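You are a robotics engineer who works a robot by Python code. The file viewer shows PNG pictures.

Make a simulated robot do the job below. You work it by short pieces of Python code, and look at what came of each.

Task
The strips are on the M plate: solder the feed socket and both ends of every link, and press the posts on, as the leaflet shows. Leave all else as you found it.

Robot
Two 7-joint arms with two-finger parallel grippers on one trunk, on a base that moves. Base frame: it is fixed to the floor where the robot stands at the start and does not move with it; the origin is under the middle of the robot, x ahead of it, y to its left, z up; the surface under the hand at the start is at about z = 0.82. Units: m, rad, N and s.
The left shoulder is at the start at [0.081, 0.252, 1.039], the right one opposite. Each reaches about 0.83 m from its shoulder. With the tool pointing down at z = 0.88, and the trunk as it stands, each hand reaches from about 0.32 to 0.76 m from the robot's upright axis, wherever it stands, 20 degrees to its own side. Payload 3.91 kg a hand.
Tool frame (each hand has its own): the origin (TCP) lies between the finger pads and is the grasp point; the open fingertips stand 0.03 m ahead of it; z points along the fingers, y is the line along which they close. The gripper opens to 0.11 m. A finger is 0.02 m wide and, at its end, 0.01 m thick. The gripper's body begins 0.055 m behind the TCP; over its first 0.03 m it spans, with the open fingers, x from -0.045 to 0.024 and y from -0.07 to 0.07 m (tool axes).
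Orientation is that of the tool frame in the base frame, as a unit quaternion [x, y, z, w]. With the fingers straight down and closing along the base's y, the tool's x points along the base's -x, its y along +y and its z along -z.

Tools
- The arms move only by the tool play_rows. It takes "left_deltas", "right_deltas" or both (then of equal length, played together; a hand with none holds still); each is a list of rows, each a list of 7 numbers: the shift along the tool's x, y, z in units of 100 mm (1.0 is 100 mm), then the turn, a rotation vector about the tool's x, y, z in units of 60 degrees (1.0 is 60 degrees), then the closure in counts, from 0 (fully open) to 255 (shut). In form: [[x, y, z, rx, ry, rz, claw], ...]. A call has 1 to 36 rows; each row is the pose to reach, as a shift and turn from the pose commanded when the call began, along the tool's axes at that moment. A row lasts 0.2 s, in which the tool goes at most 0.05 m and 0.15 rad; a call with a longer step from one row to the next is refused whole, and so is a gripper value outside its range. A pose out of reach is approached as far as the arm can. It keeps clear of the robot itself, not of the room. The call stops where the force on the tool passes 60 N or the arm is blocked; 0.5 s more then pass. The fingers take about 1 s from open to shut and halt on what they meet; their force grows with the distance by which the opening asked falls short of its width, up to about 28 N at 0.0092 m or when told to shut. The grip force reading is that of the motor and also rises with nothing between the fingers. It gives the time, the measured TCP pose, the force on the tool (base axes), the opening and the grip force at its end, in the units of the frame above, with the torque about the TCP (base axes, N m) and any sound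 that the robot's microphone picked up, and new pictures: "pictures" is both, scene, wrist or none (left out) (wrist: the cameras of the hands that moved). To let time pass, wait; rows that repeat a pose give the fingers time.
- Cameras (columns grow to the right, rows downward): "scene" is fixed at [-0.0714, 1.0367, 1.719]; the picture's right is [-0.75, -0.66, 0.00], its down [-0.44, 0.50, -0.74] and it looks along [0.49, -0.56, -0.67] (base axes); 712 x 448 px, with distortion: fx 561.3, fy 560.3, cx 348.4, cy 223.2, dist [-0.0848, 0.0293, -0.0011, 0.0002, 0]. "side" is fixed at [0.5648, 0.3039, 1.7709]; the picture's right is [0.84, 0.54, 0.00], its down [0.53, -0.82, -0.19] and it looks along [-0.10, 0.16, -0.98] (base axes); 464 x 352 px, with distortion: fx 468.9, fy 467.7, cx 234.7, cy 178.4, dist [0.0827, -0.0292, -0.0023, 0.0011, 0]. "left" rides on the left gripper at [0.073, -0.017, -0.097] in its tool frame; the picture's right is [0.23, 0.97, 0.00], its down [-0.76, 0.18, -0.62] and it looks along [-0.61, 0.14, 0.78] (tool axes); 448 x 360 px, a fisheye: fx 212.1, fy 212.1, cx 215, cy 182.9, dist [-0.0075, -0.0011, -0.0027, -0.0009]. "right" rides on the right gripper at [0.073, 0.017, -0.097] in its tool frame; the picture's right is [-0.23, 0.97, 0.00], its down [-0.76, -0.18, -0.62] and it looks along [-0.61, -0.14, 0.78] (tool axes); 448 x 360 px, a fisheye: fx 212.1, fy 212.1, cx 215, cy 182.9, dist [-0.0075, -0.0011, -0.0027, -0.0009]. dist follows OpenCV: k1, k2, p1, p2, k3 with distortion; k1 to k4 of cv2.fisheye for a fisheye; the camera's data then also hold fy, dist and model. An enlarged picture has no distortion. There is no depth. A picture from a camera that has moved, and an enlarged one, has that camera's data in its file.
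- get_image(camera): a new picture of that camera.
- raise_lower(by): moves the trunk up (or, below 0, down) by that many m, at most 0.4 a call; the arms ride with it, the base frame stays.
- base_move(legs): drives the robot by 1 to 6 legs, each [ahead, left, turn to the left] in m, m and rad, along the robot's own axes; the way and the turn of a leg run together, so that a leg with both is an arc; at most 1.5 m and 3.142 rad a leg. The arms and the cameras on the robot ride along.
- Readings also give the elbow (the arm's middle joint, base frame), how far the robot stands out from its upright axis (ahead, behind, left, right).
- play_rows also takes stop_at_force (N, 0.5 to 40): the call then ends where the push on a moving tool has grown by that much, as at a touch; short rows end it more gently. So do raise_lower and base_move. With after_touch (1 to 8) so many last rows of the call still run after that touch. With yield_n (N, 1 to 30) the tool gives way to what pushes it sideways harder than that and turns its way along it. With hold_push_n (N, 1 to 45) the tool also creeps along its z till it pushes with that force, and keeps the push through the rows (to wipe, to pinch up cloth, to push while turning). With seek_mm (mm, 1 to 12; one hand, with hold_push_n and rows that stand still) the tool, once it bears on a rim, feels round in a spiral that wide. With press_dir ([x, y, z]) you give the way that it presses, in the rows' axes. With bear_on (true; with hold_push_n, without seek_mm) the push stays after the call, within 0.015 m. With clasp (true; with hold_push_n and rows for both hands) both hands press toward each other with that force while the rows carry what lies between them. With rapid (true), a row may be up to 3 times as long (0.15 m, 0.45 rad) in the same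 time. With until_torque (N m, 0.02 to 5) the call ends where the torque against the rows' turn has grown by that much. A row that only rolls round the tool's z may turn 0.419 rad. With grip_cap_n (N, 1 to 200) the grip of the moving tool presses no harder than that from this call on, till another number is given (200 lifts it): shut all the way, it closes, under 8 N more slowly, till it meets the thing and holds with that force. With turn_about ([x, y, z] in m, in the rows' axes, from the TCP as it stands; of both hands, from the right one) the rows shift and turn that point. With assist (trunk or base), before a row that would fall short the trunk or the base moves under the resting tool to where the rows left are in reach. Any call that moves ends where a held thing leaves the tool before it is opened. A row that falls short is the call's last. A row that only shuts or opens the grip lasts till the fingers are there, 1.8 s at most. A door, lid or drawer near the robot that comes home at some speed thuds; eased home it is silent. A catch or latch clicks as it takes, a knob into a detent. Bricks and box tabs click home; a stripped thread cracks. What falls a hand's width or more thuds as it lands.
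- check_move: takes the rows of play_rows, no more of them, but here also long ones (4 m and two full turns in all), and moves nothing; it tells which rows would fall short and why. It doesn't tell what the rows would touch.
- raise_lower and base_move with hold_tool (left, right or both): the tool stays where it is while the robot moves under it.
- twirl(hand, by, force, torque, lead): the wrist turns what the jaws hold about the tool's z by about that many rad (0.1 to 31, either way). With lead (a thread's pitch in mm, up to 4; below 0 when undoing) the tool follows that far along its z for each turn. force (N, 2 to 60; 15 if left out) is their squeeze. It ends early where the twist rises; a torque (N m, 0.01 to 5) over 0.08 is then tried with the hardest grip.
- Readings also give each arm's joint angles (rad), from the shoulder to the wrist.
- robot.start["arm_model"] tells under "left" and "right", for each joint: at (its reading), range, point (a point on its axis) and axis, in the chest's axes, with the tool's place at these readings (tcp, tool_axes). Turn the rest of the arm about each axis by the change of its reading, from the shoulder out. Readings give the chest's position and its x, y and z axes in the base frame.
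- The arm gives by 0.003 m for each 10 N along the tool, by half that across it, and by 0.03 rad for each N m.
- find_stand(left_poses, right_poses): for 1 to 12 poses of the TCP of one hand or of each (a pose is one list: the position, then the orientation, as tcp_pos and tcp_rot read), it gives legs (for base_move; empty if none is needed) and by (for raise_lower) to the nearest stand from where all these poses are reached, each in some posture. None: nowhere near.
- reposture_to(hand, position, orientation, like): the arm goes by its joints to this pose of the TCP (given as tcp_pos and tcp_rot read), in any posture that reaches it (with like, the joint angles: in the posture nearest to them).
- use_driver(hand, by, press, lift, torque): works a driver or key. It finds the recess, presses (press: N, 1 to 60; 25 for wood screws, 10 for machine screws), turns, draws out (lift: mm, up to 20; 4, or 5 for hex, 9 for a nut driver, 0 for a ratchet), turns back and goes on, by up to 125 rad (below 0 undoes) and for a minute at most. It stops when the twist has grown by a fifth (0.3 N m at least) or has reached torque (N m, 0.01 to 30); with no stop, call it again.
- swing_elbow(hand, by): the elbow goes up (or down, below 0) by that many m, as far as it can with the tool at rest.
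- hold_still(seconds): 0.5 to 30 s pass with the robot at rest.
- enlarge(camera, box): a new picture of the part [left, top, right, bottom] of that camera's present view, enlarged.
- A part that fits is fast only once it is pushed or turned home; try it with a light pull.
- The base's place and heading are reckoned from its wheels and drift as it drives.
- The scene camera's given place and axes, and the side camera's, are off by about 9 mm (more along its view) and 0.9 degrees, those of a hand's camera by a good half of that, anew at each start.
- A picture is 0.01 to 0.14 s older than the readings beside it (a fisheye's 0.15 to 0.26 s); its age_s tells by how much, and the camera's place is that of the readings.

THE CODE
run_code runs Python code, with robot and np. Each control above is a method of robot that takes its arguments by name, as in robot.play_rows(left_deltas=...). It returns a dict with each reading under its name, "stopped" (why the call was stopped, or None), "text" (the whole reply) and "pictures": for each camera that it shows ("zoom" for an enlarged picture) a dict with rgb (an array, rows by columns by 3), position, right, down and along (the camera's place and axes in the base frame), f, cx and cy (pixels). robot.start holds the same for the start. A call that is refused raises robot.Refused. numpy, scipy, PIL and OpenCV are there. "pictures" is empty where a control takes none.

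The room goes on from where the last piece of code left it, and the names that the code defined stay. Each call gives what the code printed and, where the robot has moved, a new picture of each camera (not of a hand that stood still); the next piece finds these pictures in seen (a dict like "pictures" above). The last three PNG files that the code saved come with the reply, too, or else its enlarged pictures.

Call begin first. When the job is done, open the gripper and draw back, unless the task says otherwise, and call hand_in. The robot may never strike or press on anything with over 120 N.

Request:
begin()

```text
The code runs in /workdir/runs/start0.
t: 0.0
left_tcp_pos: [0.349, 0.3565, 1.0188]
left_tcp_rot: [0.0, 1.0, 0.0, -0.001]
left_ft_force: [-0.2, -0.6, -0.1]
left_ft_torque: [0.01, -0.02, -0.01]
left_opening: 0.1101
left_grasp_force: 0.1
left_joint angles: [0.585, 1.997, 0.396, 2.241, 2.142, -1.588, 0.761]
left_elbow: [0.1109, 0.5509, 1.185]
right_tcp_pos: [0.4322, -0.0048, 1.0696]
right_tcp_rot: [0.0, 1.0, 0.0, 0.0]
right_ft_force: [0.2, 0.2, 0.2]
right_ft_torque: [-0.02, 0.01, -0.03]
right_opening: 0.1101
right_grasp_force: 0.1
right_joint angles: [2.419, 0.185, -1.199, 1.63, -1.267, 1.96, -1.587]
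right_elbow: [0.4014, -0.2837, 1.1359]
trunk travel left (down, up): [-0.3, 0.214]
robot x, y, heading: [-0.0006, 0.0014, 0.0]
stands out: [0.489, 0.316, 0.63, 0.352]
chest position: [0.0641, 0.0007, 1.0493]
chest axes: [[0.8328, 0.0, -0.5536], [0.0, 1.0, 0.0], [0.5536, 0.0, 0.8328]]
at 0 s; pictures: scene, right, left, side
```

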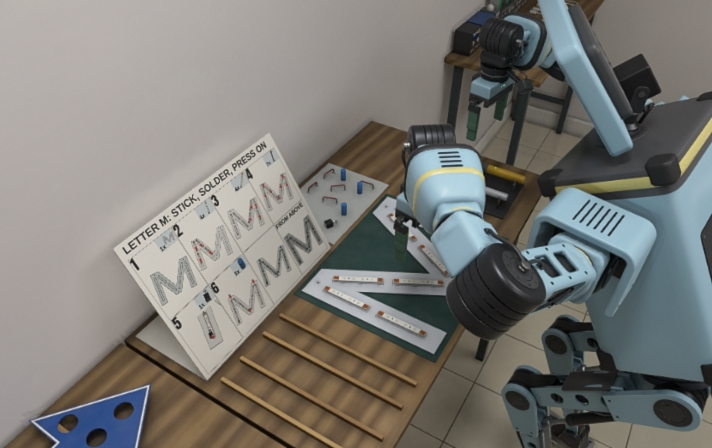

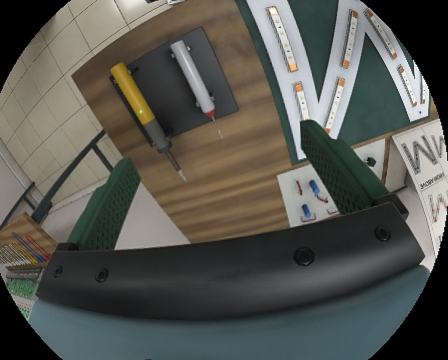

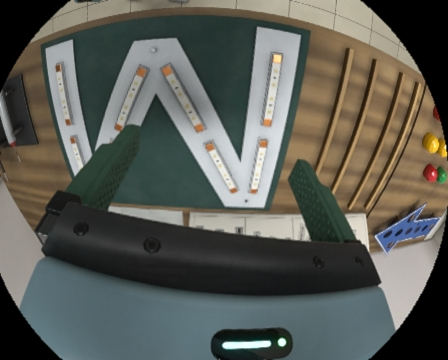

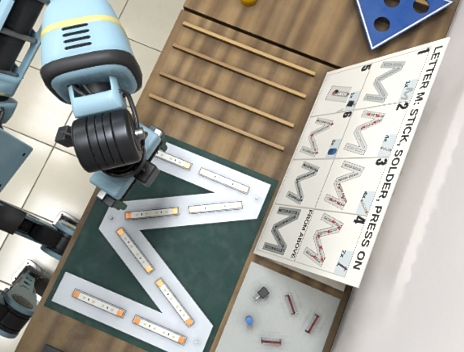

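```python
import numpy as np, cv2
from PIL import Image
print(robot.start.keys())
print(robot.start['arm_model'])
for k,v in robot.start['pictures'].items():
    print(k,{a:b for a,b in v.items() if a!='rgb'})
r=robot.enlarge(camera='scene',box=[105,125,335,385])
print(r['text'])
z=r['pictures']['zoom']; print(z['rgb'].shape, {a:b for a,b in z.items() if a!='rgb'})
r=robot.enlarge(camera='side',box=[250,30,460,295])
```

```text
dict_keys(['stopped', 'text', 't', 'left_tcp_pos', 'left_tcp_rot', 'left_ft_force', 'left_ft_torque', 'left_opening', 'left_grasp_force', 'left_joint angles', 'left_elbow', 'right_tcp_pos', 'right_tcp_rot', 'right_ft_force', 'right_ft_torque', 'right_opening', 'right_grasp_force', 'right_joint angles', 'right_elbow', 'trunk travel left (down, up)', 'robot x, y, heading', 'stands out', 'chest position', 'chest axes', 'pictures', 'arm_model'])
{'left': {'at': [0.58416, 1.99596, 0.39602, 2.24013, 2.14152, -1.5886, 0.76166], 'range': [[-1.15192, 2.96706], [-0.40143, 2.56563], [-2.56563, 2.56563], [0.03491, 2.51327], [-2.86234, 2.86234], [-2.00713, 2.00713], [-3.00197, 3.00197]], 'point': [[0.02, 0.182, 0.0], [0.02, 0.252, 0.0], [-0.0027, 0.343, 0.0343], [-0.0384, 0.5504, 0.1386], [0.0252, 0.501, 0.2024], [0.149, 0.3569, 0.2892], [0.1795, 0.3569, 0.2434]], 'axis': [[0.0, -1.0, 0.0], [0.8341, 0.0, 0.5515], [0.2275, -0.911, -0.344], [0.7853, 0.3805, -0.4883], [-0.5927, 0.6901, -0.4154], [-0.5748, -0.7237, -0.3821], [-0.5537, 0.0001, 0.8327]], 'slides': [False, False, False, False, False, False, False], 'tcp': [0.2542, 0.3569, 0.131], 'tool_axes': [[-0.8327, 0.0, -0.5537], [0.0, 1.0, -0.0001], [0.5537, -0.0001, -0.8327]]}, 'right': {'at': [2.41903, 0.18431, -1.19904, 1.62944, -1.26693, 1.96, -1.5872], 'range': [[-1.15192, 2.96706], [-0.40143, 2.56563], [-2.56563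, 2.56563], [0.03491, 2.51327], [-2.86234, 2.86234], [-2.00713, 2.00713], [-3.00197, 3.00197]], 'point': [[0.02, -0.182, 0.0], [0.02, -0.252, 0.0], [0.0849, -0.2703, 0.0736], [0.2316, -0.2855, 0.2564], [0.2314, -0.1984, 0.3111], [0.1901, -0.0052, 0.3788], [0.2206, -0.0052, 0.333]], 'axis': [[0.0, -1.0, 0.0], [0.7501, 0.0, -0.6614], [0.6502, -0.1832, 0.7374], [-0.7428, -0.3571, 0.5663], [-0.1974, 0.9251, 0.3244], [-0.8327, 0.0164, -0.5535], [0.5536, 0.0, -0.8328]], 'slides': [False, False, False, False, False, False, False], 'tcp': [0.2953, -0.0052, 0.2206], 'tool_axes': [[-0.8328, 0.0001, -0.5536], [0.0, 1.0, 0.0001], [0.5536, 0.0, -0.8328]]}}
scene {'position': array([-0.0714,  1.0367,  1.719 ]), 'right': array([-0.7519, -0.6592,  0.    ]), 'down': array([-0.4397,  0.5016, -0.745 ]), 'along': array([ 0.4911, -0.5602, -0.6671]), 'f': 561.3, 'cx': 348.4, 'cy': 223.2, 'fy': 560.3, 'dist': array([-0.0848,  0.0293, -0.0011,  0.0002,  0.    ]), 'model': 'radial', 'age_s': 0.036}
right {'position': array([0.3602, 0.0121, 1.1681]), 'right': array([2.273e-01, 9.738e-01, 4.000e-04]), 'down': array([ 0.7619, -0.1781,  0.6227]), 'along': array([ 0.6065, -0.1412, -0.7825]), 'f': 212.1, 'cx': 215.0, 'cy': 182.9, 'fy': 212.1, 'dist': array([-0.0075, -0.0011, -0.0027, -0.0009]), 'model': 'fisheye', 'age_s': 0.188}
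left {'position': array([0.2755, 0.3401, 1.1158]), 'right': array([-2.266e-01,  9.740e-01,  9.000e-04]), 'down': array([0.7619, 0.1767, 0.6231]), 'along': array([ 0.6068,  0.1418, -0.7821]), 'f': 212.1, 'cx': 215.0, 'cy': 182.9, 'fy': 212.1, 'dist': array([-0.0075, -0.0011, -0.0027, -0.0009]), 'model': 'fisheye', 'age_s': 0.24}
side {'position': array([0.5648, 0.3039, 1.7709]), 'right': array([0.8387, 0.5446, 0.    ]), 'down': array([ 0.5347, -0.8234, -0.1901]), 'along': array([-0.1035,  0.1594, -0.9818]), 'f': 468.9, 'cx': 234.7, 'cy': 178.4, 'fy': 467.7, 'dist': array([ 0.0827, -0.0292, -0.0023,  0.0011,  0.    ]), 'model': 'radial', 'age_s': 0.032}
1.69 times; it has an f, cx and cy of its own
(449, 712, 3) {'position': array([-0.0714,  1.0367,  1.719 ]), 'right': array([-0.7519, -0.6592,  0.    ]), 'down': array([-0.4397,  0.5016, -0.745 ]), 'along': array([ 0.4911, -0.5602, -0.6671]), 'f': 947.6, 'cx': 577.5, 'cy': 168.7, 'age_s': 0.036}
at 0 s; pictures: 002_zoom.png, 003_zoom.png
```

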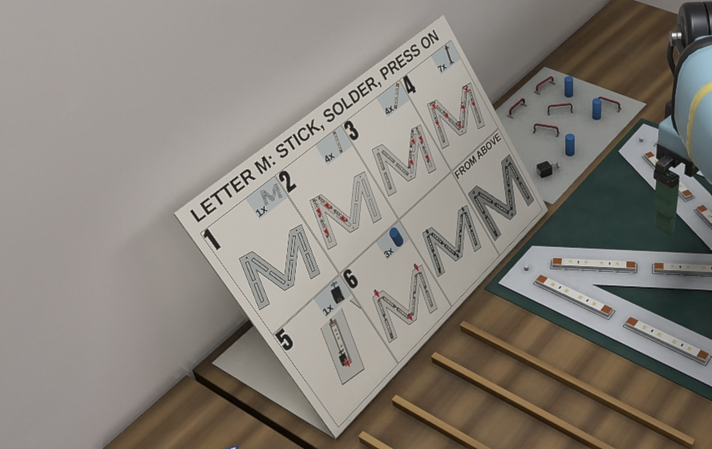

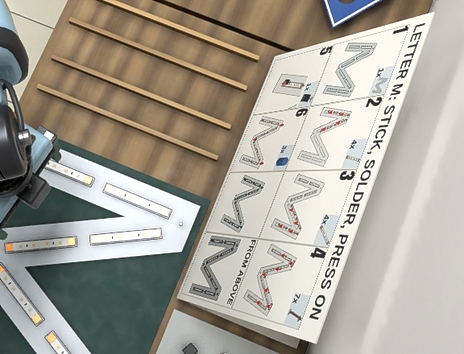

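```python
def zoom(cam,box,name=None,scale=1,rot=0):
    r=robot.enlarge(camera=cam,box=box)
    z=r['pictures']['zoom']
    if name:
        im=Image.fromarray(z['rgb'])
        if scale!=1: im=im.resize((int(im.width*scale),int(im.height*scale)),Image.LANCZOS)
        if rot: im=im.rotate(rot,expand=True)
        im.save(name)
    return z
z=zoom('scene',[230,135,330,225],'a.png',1.5)
z=zoom('scene',[180,240,290,360],'b.png',1.5)
z=zoom('scene',[245,195,335,295],'c.png',1.5)
```

```text
at 0 s; pictures: a.png, b.png, c.png
```

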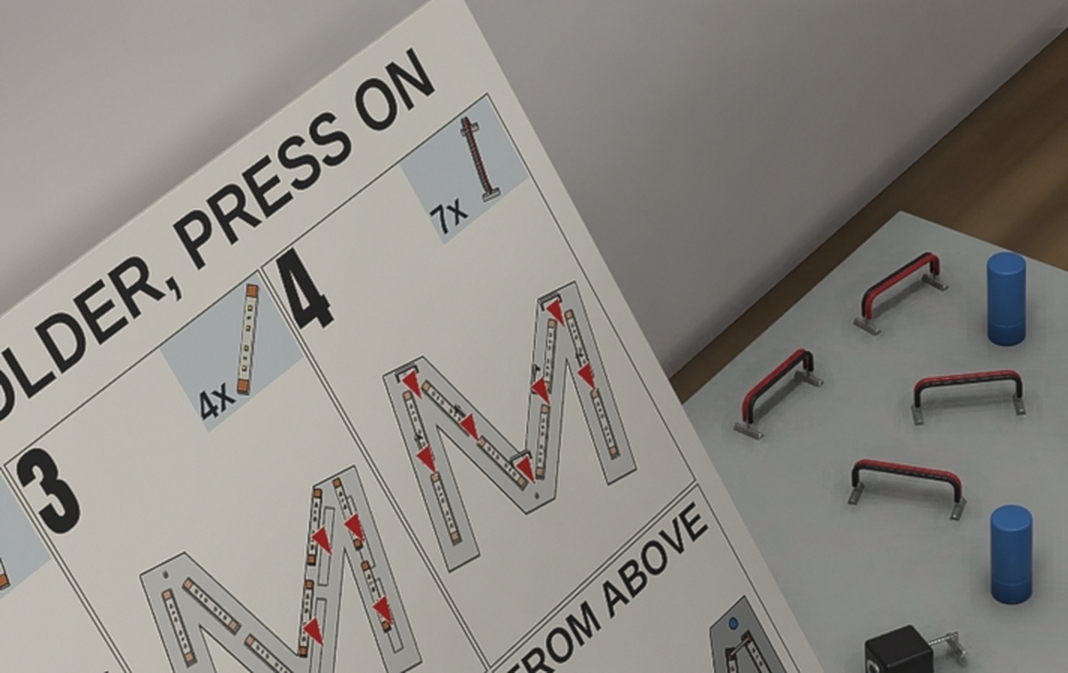

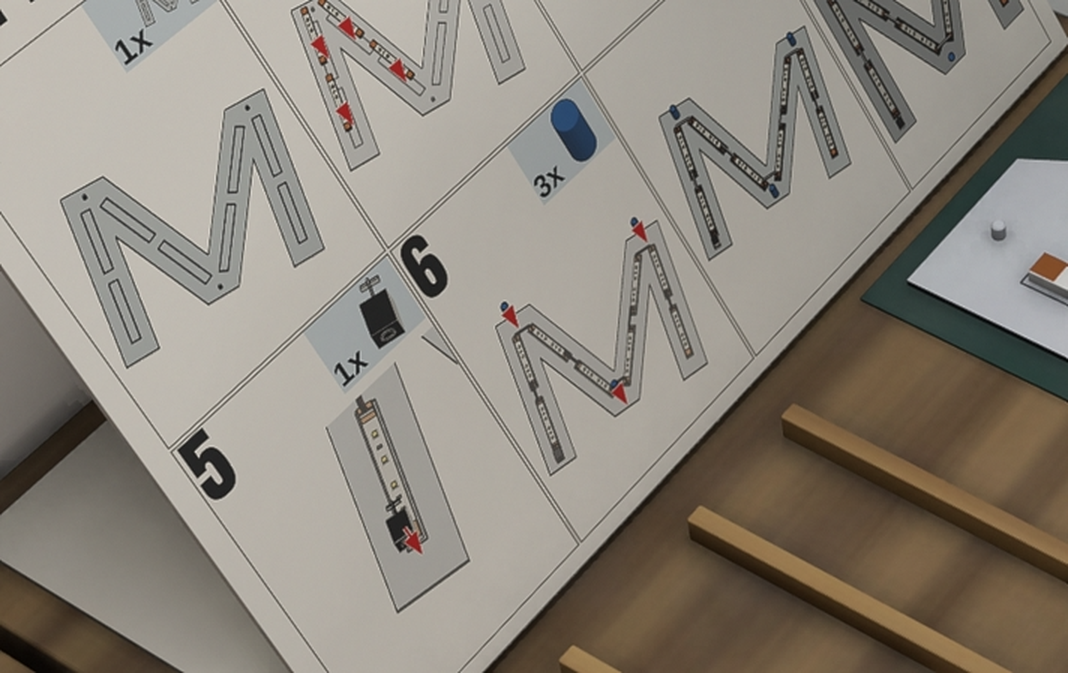

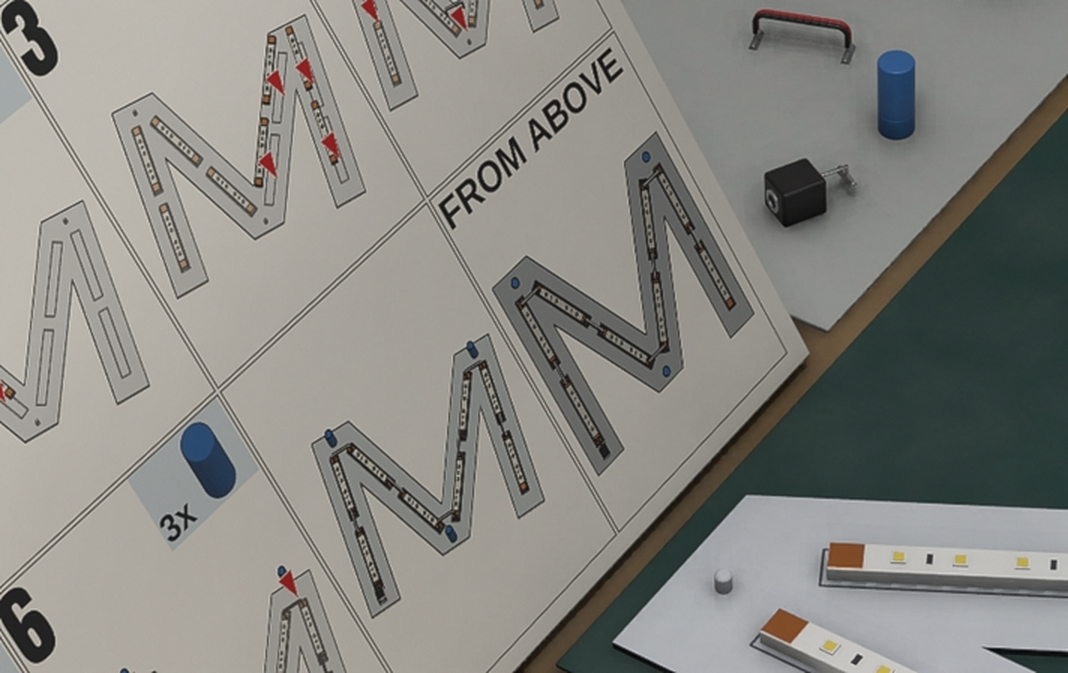

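```python
z=zoom('scene',[290,155,400,235],'a.png',1.5)
z=zoom('side',[205,255,345,352],'b.png',2)
z=zoom('right',[90,10,260,190],'c.png',2)
```

```text
at 0 s; pictures: a.png, b.png, c.png
```

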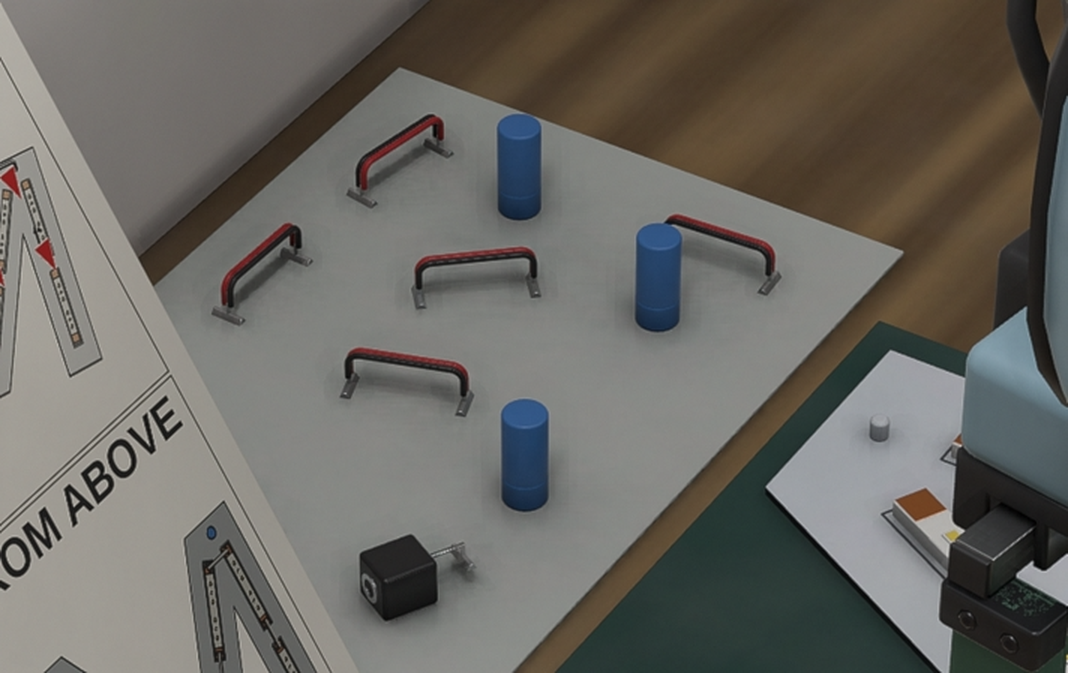

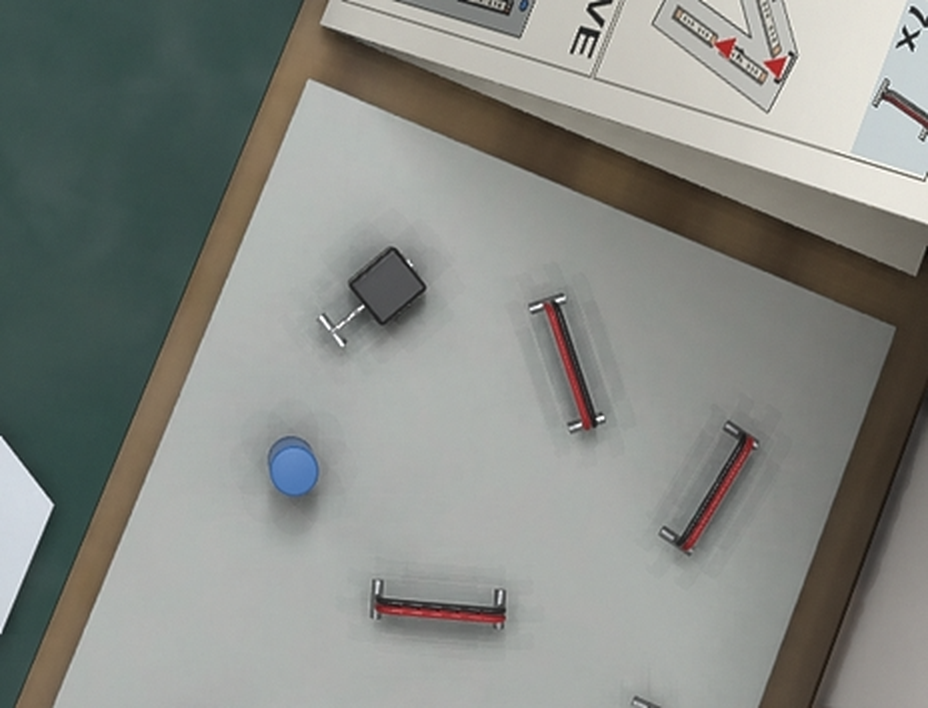

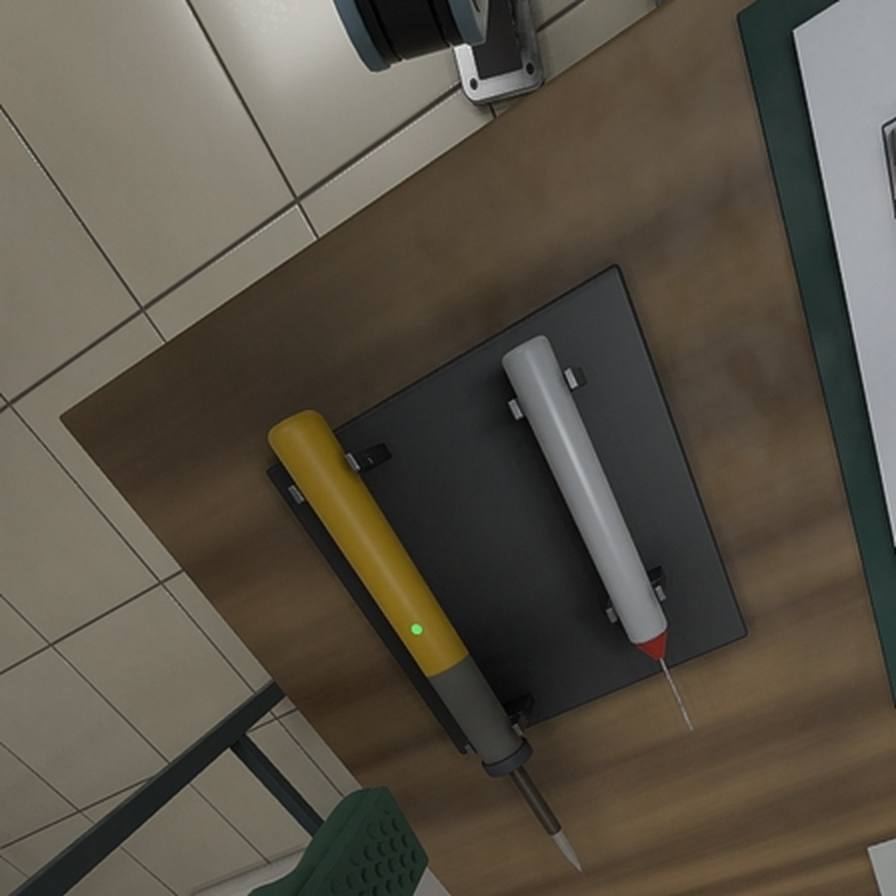

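```python
z=zoom('left',[30,10,180,200],'a.png',2)
z=zoom('left',[150,10,320,215],'b.png',2)
z=zoom('side',[40,130,290,352],'c.png',2)
```

```text
at 0 s; pictures: a.png, b.png, c.png
```

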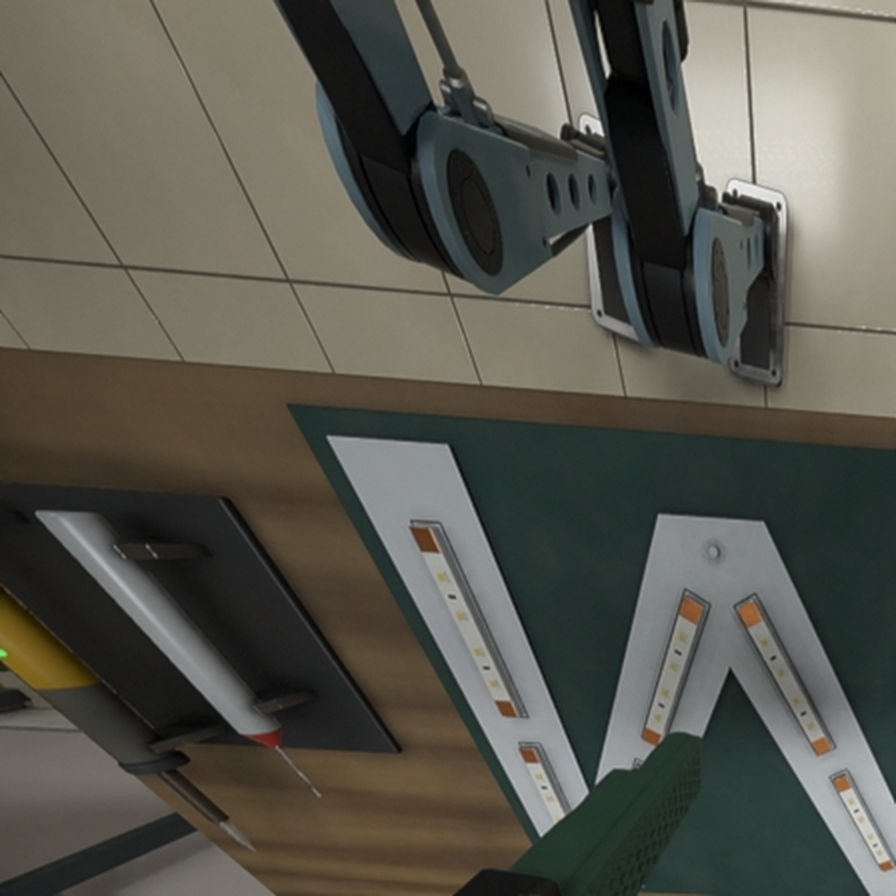

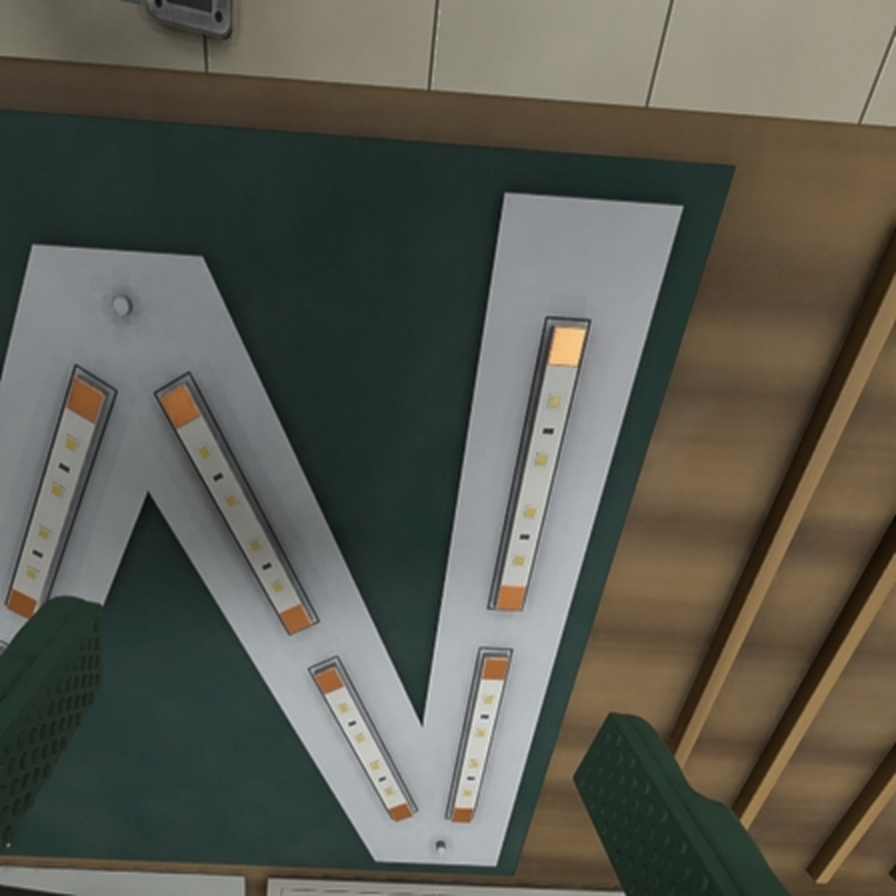

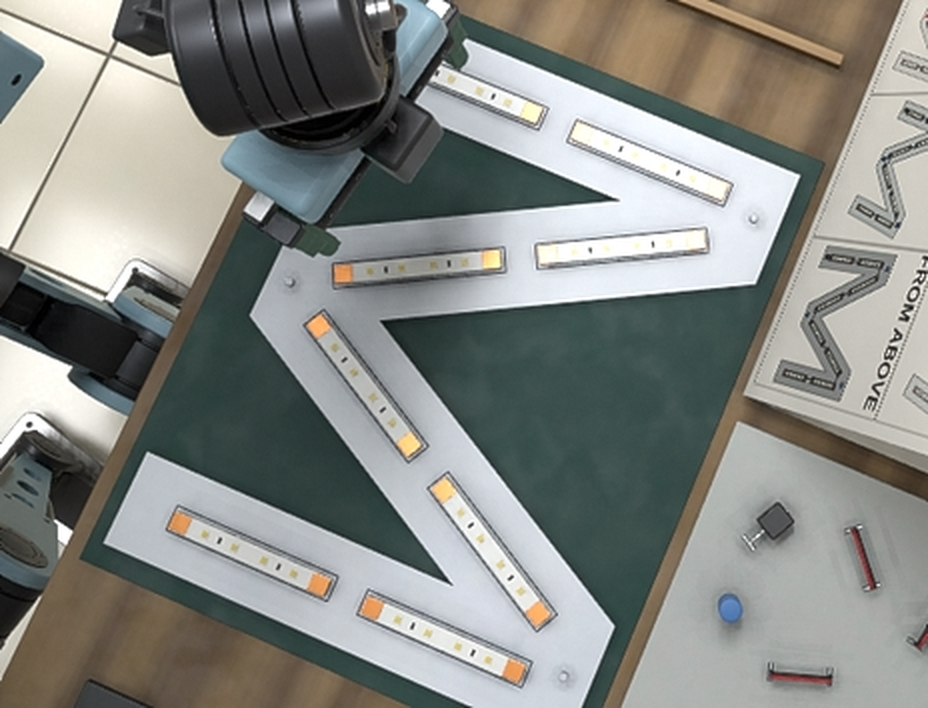

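```python
from scipy.spatial.transform import Rotation as R, Slerp
np.set_printoptions(precision=4,suppress=True,linewidth=150)
def ray(c,uv):
    uv=np.array(uv,float).reshape(-1,1,2)
    K=np.array([[c['f'],0,c['cx']],[0,c.get('fy',c['f']),c['cy']],[0,0,1]])
    if c.get('model')=='fisheye': n=cv2.fisheye.undistortPoints(uv,K,np.array(c['dist'],float))
    elif c.get('model')=='radial': n=cv2.undistortPoints(uv,K,np.array(c['dist'],float))
    else: n=(uv-[c['cx'],c['cy']])/c['f']
    n=n.reshape(-1,2)
    d=n[:,:1]*c['right']+n[:,1:]*c['down']+c['along']
    return d/np.linalg.norm(d,axis=1,keepdims=True)
def onz(c,uv,z):
    d=ray(c,uv); t=(z-c['position'][2])/d[:,2]
    return (c['position']+d*t[:,None]).squeeze()
def proj(c,P):
    P=np.array(P,float).reshape(-1,3)-c['position']
    X=np.stack([P@c['right'],P@c['down'],P@c['along']],1)
    K=np.array([[c['f'],0,c['cx']],[0,c.get('fy',c['f']),c['cy']],[0,0,1]])
    if c.get('model')=='fisheye':
        r=np.hypot(X[:,0],X[:,1]); th=np.arctan2(r,X[:,2]); k=c['dist']
        td=th*(1+k[0]*th**2+k[1]*th**4+k[2]*th**6+k[3]*th**8)
        uv=X[:,:2]*(td/np.maximum(r,1e-9))[:,None]*c['f']+[c['cx'],c['cy']]
    elif c.get('model')=='radial':
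        uv=cv2.projectPoints(X,np.zeros(3),np.zeros(3),K,np.array(c['dist'],float))[0].reshape(-1,2)
    else: uv=X[:,:2]/X[:,2:]*c['f']+[c['cx'],c['cy']]
    return uv.squeeze()
S=robot.start['pictures']
print('plate side',onz(S['side'],[[113,218],[259,183],[196,341],[146,161],[78,293],[262,294],[249,320]],0.825))
print('tools right',onz(S['right'],[[118,65],[186,181],[178,42],[222,140]],0.85))
print('left',onz(S['left'],[[154,49],[246,201],[277,59],[58,68]],0.825))
print('tray',onz(S['side'],[[252,265],[341,301]],0.82),onz(S['scene'],[[328,163],[388,184]],0.82))
print('leaf',onz(S['scene'],[[208,380],[331,247]],0.82))
st={k:v for k,v in robot.start.items() if k not in('pictures','arm_model','text')}
print(st)
```

```text
plate side [[0.3041 0.2557 0.825 ]
 [0.5121 0.4765 0.825 ]
 [0.5759 0.1509 0.825 ]
 [0.2916 0.3884 0.825 ]
 [0.3338 0.101  0.825 ]
 [0.6354 0.293  0.825 ]
 [0.6402 0.2382 0.825 ]]
tools right [[ 0.3496 -0.137   0.85  ]
 [ 0.5896 -0.0983  0.85  ]
 [ 0.348  -0.0384  0.85  ]
 [ 0.5202 -0.0131  0.85  ]]
left [[0.2999 0.2636 0.825 ]
 [0.5307 0.4602 0.825 ]
 [0.2766 0.4255 0.825 ]
 [0.333  0.1019 0.825 ]]
tray [[0.5893 0.3294 0.82  ]
 [0.7713 0.3662 0.82  ]] [[0.795  0.1329 0.82  ]
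 [0.6139 0.0984 0.82  ]]
leaf [[0.4986 0.7798 0.82  ]
 [0.5664 0.3697 0.82  ]]
{'stopped': None, 't': 0.0, 'left_tcp_pos': [0.349, 0.3565, 1.0188], 'left_tcp_rot': [0.0, 1.0, 0.0, -0.001], 'left_ft_force': [-0.2, -0.6, -0.1], 'left_ft_torque': [0.01, -0.02, -0.01], 'left_opening': 0.1101, 'left_grasp_force': 0.1, 'left_joint angles': [0.585, 1.997, 0.396, 2.241, 2.142, -1.588, 0.761], 'left_elbow': [0.1109, 0.5509, 1.185], 'right_tcp_pos': [0.4322, -0.0048, 1.0696], 'right_tcp_rot': [0.0, 1.0, 0.0, 0.0], 'right_ft_force': [0.2, 0.2, 0.2], 'right_ft_torque': [-0.02, 0.01, -0.03], 'right_opening': 0.1101, 'right_grasp_force': 0.1, 'right_joint angles': [2.419, 0.185, -1.199, 1.63, -1.267, 1.96, -1.587], 'right_elbow': [0.4014, -0.2837, 1.1359], 'trunk travel left (down, up)': [-0.3, 0.214], 'robot x, y, heading': [-0.0006, 0.0014, 0.0], 'stands out': [0.489, 0.316, 0.63, 0.352], 'chest position': [0.0641, 0.0007, 1.0493], 'chest axes': [[0.8328, 0.0, -0.5536], [0.0, 1.0, 0.0], [0.5536, 0.0, 0.8328]]}
at 0 s; pictures: none, as the robot has not moved
```

```python
def ortho(c,x0,x1,y0,y1,z,res):
    # picture: up = +x, left = +y
    xs=np.arange(x1,x0,-res); ys=np.arange(y1,y0,-res)
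    X,Y=np.meshgrid(xs,ys,indexing='ij')
    P=np.stack([X.ravel(),Y.ravel(),np.full(X.size,z)],1)
    uv=proj(c,P).reshape(len(xs),len(ys),2).astype(np.float32)
    return cv2.remap(c['rgb'],uv[...,0],uv[...,1],cv2.INTER_CUBIC)
z1=zoom('side',[255,195,315,265])
z2=zoom('side',[320,75,362,115])
z3=zoom('side',[310,205,375,275])
for n,z in zip('abc',[z1,z2,z3]):
    im=Image.fromarray(z['rgb']).rotate(90+22,expand=True,resample=Image.BICUBIC)
    im=im.resize((im.width*2,im.height*2),Image.LANCZOS); im.save(n+'.png')
```

```text
at 0 s; pictures: a.png, b.png, c.png
```

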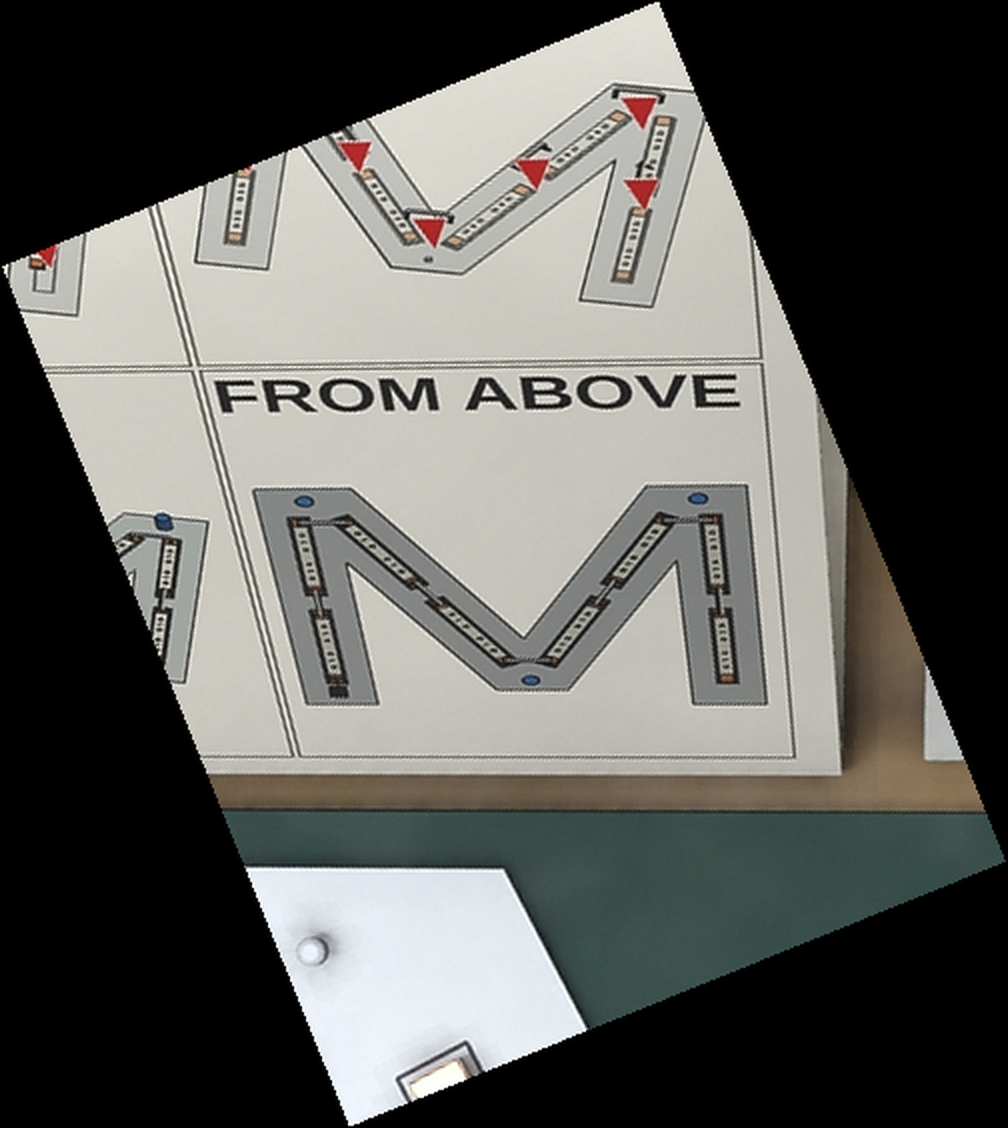

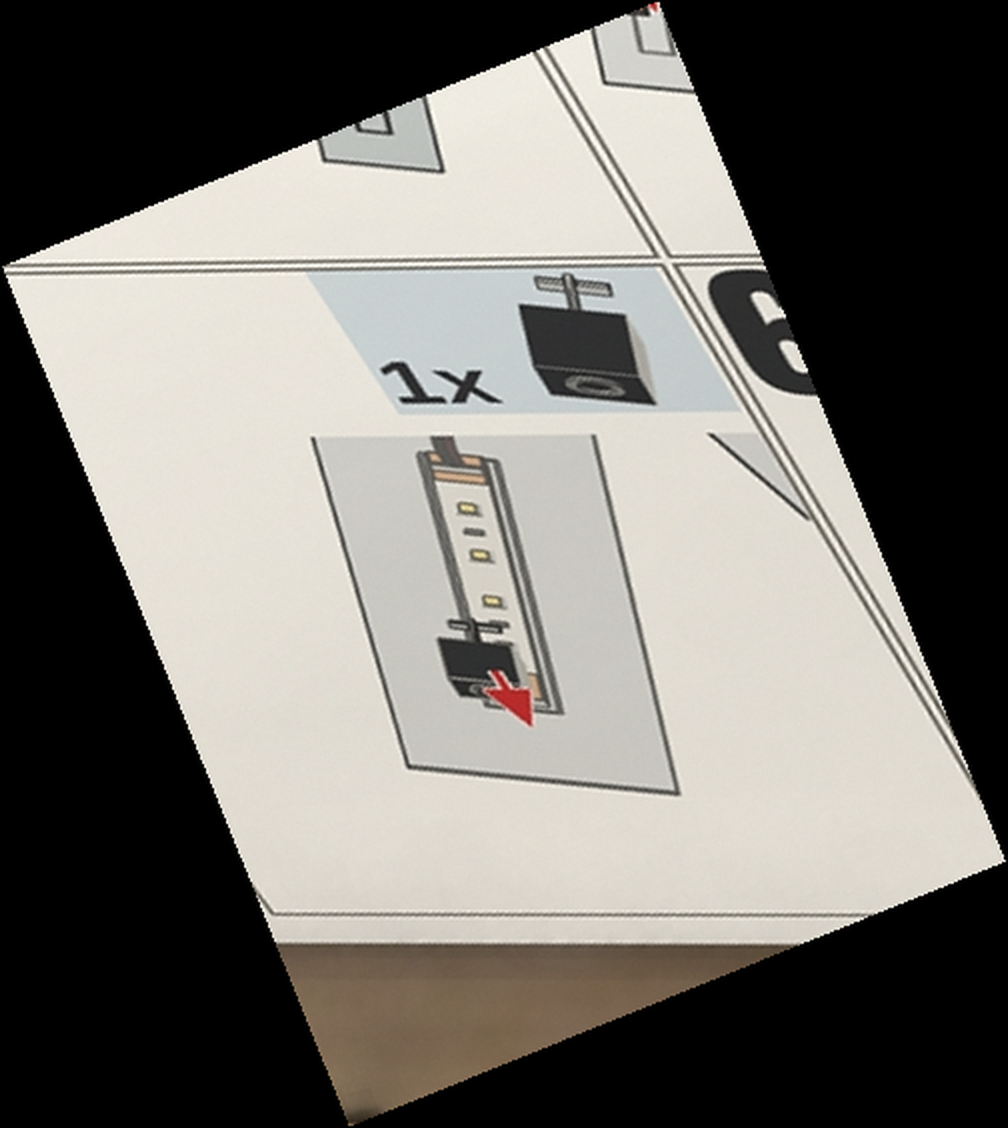

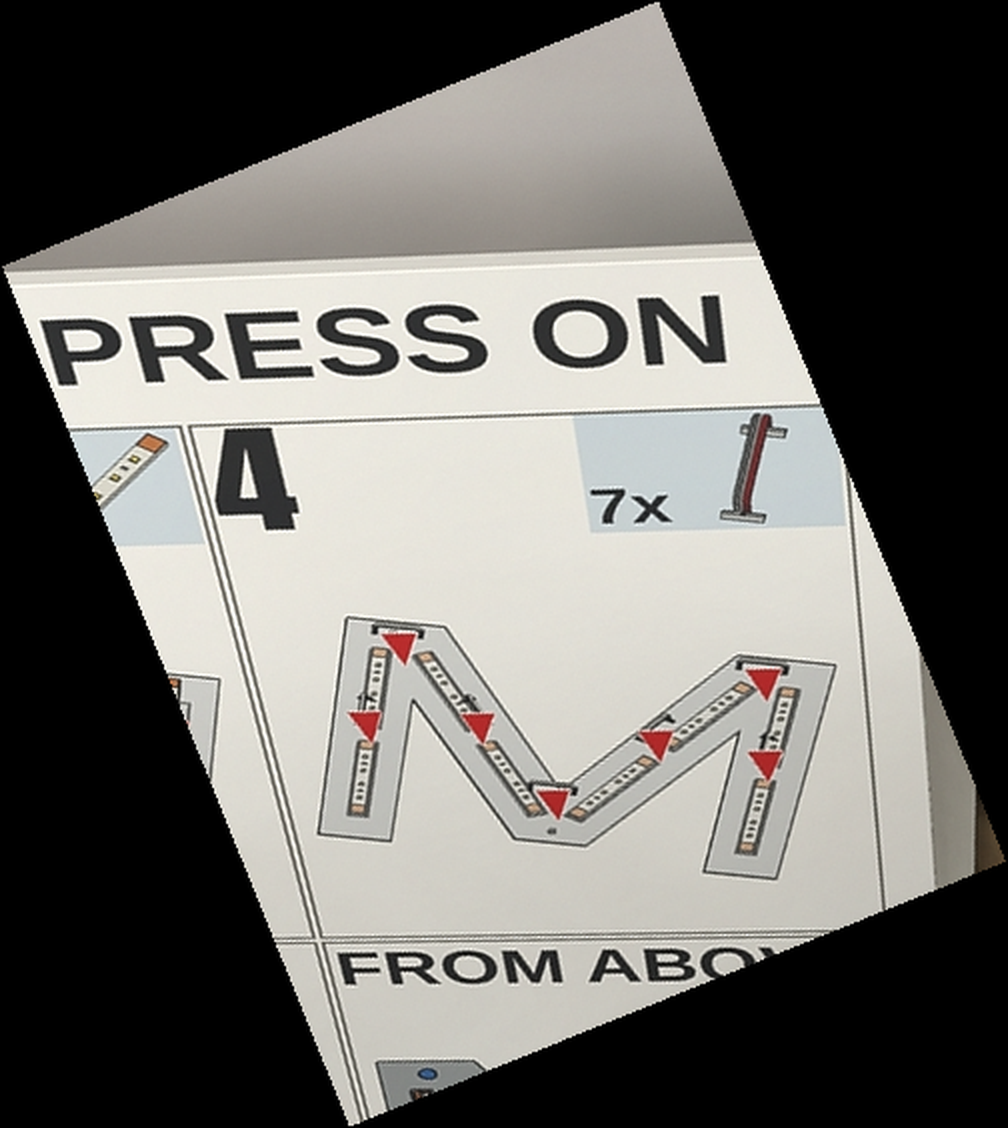

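```python
import time, pickle
ST=dict(st)
GR={'left':0,'right':0}
def upd(r):
    for k,v in r.items():
        if k not in('pictures',): ST[k]=v
    return r
def pose(h): return np.array(ST[h+'_tcp_pos']),R.from_quat(ST[h+'_tcp_rot'])
DOWN=R.from_quat([0,1,0,0])
def ori(yaw=0,pitch=0,roll=0):
    # yaw about base z; pitch>0: fingers point forward (along yawed x); roll>0: fingers point to yawed +y
    return R.from_euler('z',yaw,degrees=True)*R.from_euler('x',roll,degrees=True)*R.from_euler('y',-pitch,degrees=True)*DOWN
def row(h,p,r,g,base=None):
    p0,r0=base or pose(h)
    d=r0.inv().apply(np.array(p)-p0)/0.1
    rv=(r0.inv()*r).as_rotvec()/np.radians(60)
    return [*map(float,d),*map(float,rv),float(g)]
def nsteps(h,p,r,v,w):
    p0,r0=pose(h)
    return max(1,int(np.ceil(np.linalg.norm(np.array(p)-p0)/v)),int(np.ceil((r0.inv()*r).magnitude()/w)))
def rows_to(h,p,r,g,n,ease=False):
    p0,r0=pose(h); rv=(r0.inv()*r).as_rotvec()
    out=[]
    for i in range(1,n+1):
        s=i/n
        out.append(row(h,p0+(np.array(p)-p0)*s,r0*R.from_rotvec(rv*s),g))
    return out
def move(L=None,Rt=None,v=0.03,w=0.12,hold=0,pics='none',quiet=False,**kw):
    T={}
    for h,t in(('left',L),('right',Rt)):
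        if t is not None:
            p=pose(h)[0] if t[0] is None else np.array(t[0],float)
            r=pose(h)[1] if len(t)<2 or t[1] is None else t[1]
            if len(t)>2 and t[2] is not None: GR[h]=t[2]
            T[h]=(p,r)
    while True:
        n=max(nsteps(h,*T[h],v,w) for h in T)
        a={}
        for h in T:
            rs=rows_to(h,*T[h],GR[h],n)
            a[h+'_deltas']=(rs+[rs[-1]]*hold)[:36]
        r=upd(robot.play_rows(**a,pictures=pics,**kw))
        if n<=36 or r['stopped']: break
    if not quiet or r['stopped']:
        for h in T:
            p,q=pose(h)
            print(h,'p',p,'err mm',(p-T[h][0])*1000,'rot err',round(np.degrees((q.inv()*T[h][1]).magnitude()),2),'F',ST[h+'_ft_force'],'open',ST[h+'_opening'],'gf',ST[h+'_grasp_force'])
        if r['stopped']: print('STOPPED',r['stopped'])
    return r
def mv(h,p=None,r=None,g=None,**kw):
    return move(L=(p,r,g),**kw) if h=='left' else move(Rt=(p,r,g),**kw)
def chk(h,p,r):
    o=robot.check_move(**{h+'_deltas':[row(h,p,r,GR[h])]})
    return o['text']
print(chk('left',[0.42,0.40,0.95],ori()))
print(chk('left',[0.66,0.2,0.87],ori()))
print(chk('left',[0.74,0.25,0.87],ori()))
print(chk('right',[0.74,0.15,0.87],ori()))
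print(chk('left',[0.42,-0.03,0.87],ori()))
r=mv('left',[0.42,0.40,0.95],ori())
print(r['text'])
```

```text
every row is in reach
left hand would fall short: row 1 (row 1: joint 2 at its end (1 is at the shoulder); short by 0.049 m and 0.0 rad; another posture of the arm reaches the last pose; with assist the robot looks for a place from which the rows are in reach)
left hand would fall short: row 1 (row 1: joint 2 at its end (1 is at the shoulder); short by 0.097 m and 0.0 rad; no clear posture reaches the last pose from here; it does with the base 0.1 m ahead and 0.0 to the left; it does with the tool turned by [0.367, -0.367, 0.0] rad about the base axes; with assist the robot looks for a place from which the rows are in reach)
right hand would fall short: row 1 (row 1: the arm would meet the robot's body; short by 0.196 m and 0.0 rad; no clear posture reaches the last pose from here; it does with the base 0.141 m ahead and 0.141 to the left; with assist the robot looks for a place from which the rows are in reach)
left hand would fall short: row 1 (row 1: joint 2 at its end (1 is at the shoulder); short by 0.145 m and 0.0 rad; the last pose is in reach with the trunk moved by 0.05 m; with assist the robot looks for a place from which the rows are in reach)
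left p [0.4201 0.3992 0.9499] err mm [ 0.1 -0.8 -0.1] rot err 0.11 F [-0.1, 0.4, 0.8] open 0.1101 gf 0.0
t: 1.3
left_tcp_pos: [0.4201, 0.3992, 0.9499]
left_tcp_rot: [0.0, 1.0, 0.0, -0.001]
left_ft_force: [-0.1, 0.4, 0.8]
left_ft_torque: [-0.04, 0.04, 0.03]
left_opening: 0.1101
left_grasp_force: 0.0
left_joint angles: [0.3, 2.019, 0.353, 2.049, 1.972, -1.408, 0.588]
left_elbow: [0.1557, 0.5458, 1.1774]
right_tcp_pos: [0.4322, -0.0048, 1.0697]
right_tcp_rot: [0.0, 1.0, 0.0, 0.0]
right_ft_force: [0.8, -0.5, 0.2]
right_ft_torque: [0.0, -0.01, -0.01]
right_opening: 0.1101
right_grasp_force: 0.0
right_joint angles: [2.419, 0.185, -1.199, 1.63, -1.267, 1.96, -1.587]
right_elbow: [0.4014, -0.2837, 1.1359]
left joints allow a turn about the tool's z of: [3.665, -2.793]
trunk travel left (down, up): [-0.3, 0.214]
robot x, y, heading: [-0.0006, 0.0014, 0.0]
stands out: [0.489, 0.316, 0.627, 0.352]
chest position: [0.0641, 0.0007, 1.0493]
chest axes: [[0.8328, 0.0, -0.5536], [0.0, 1.0, 0.0], [0.5536, 0.0, 0.8328]]
at 1 s; pictures: scene, left, side
```

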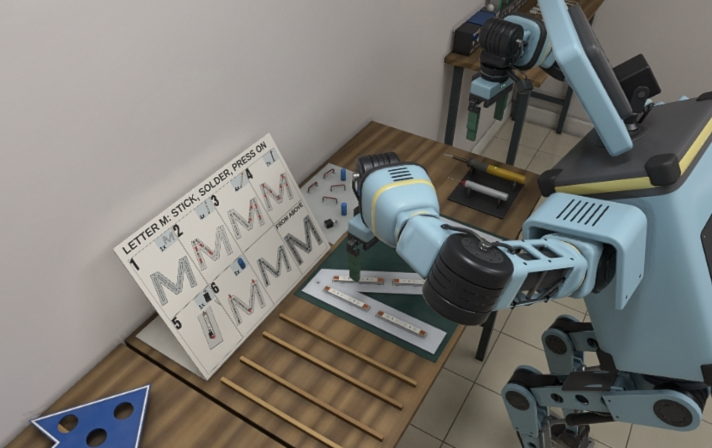

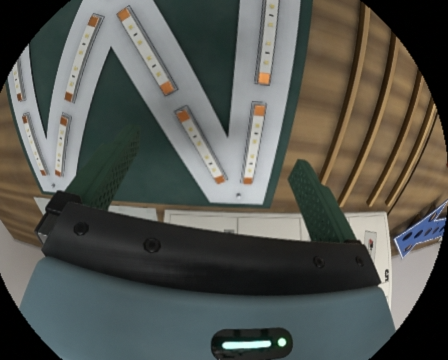

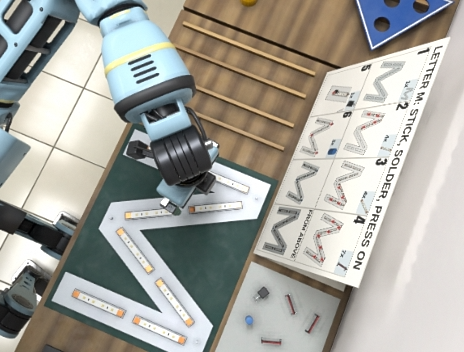

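```python
def snap(cam,box=None):
    if box is None:
        r=robot.get_image(camera=cam); c=dict(r['pictures'][cam])
    else:
        r=robot.enlarge(camera=cam,box=[int(round(b)) for b in box]); c=dict(r['pictures']['zoom'])
    c['cam']=cam
    if cam in('left','right'): c['tcp']=pose(cam)
    return c
r=mv('left',[0.36,0.28,1.02],ori(11))
c=snap('left',[70,10,350,215]); print({k:v for k,v in c.items() if k!='rgb'})
o=ortho(c,0.22,0.62,0.05,0.55,0.829,0.0005)
Image.fromarray(o).save('a.png')
r=mv('left',[0.25,0.55,1.05],ori(11))
c2=snap('side',[40,130,290,352])
o=ortho(c2,0.22,0.62,0.05,0.55,0.829,0.0005)
Image.fromarray(o).save('b.png')
```

```text
left p [0.3598 0.2807 1.0209] err mm [-0.2  0.7  0.9] rot err 0.52 F [-0.5, 0.1, 0.9] open 0.1101 gf 0.0
{'position': array([0.2898, 0.2508, 1.1176]), 'right': array([-0.4047,  0.9144, -0.0022]), 'down': array([0.7107, 0.316 , 0.6285]), 'along': array([ 0.5754,  0.2529, -0.7778]), 'f': 196.6, 'cx': 237.1, 'cy': 347.3, 'age_s': 0.239, 'cam': 'left', 'tcp': (array([0.3598, 0.2807, 1.0209]), Rotation.from_matrix(array([[-0.9823, -0.1871,  0.0081],
                            [-0.1871,  0.9823, -0.0012],
                            [-0.0078, -0.0027, -1.    ]])))}
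left p [0.2483 0.549  1.0488] err mm [-1.7 -1.  -1.2] rot err 0.21 F [0.0, 1.3, -0.2] open 0.1101 gf 0.0
at 6 s; pictures: scene, left, side, a.png, b.png
```

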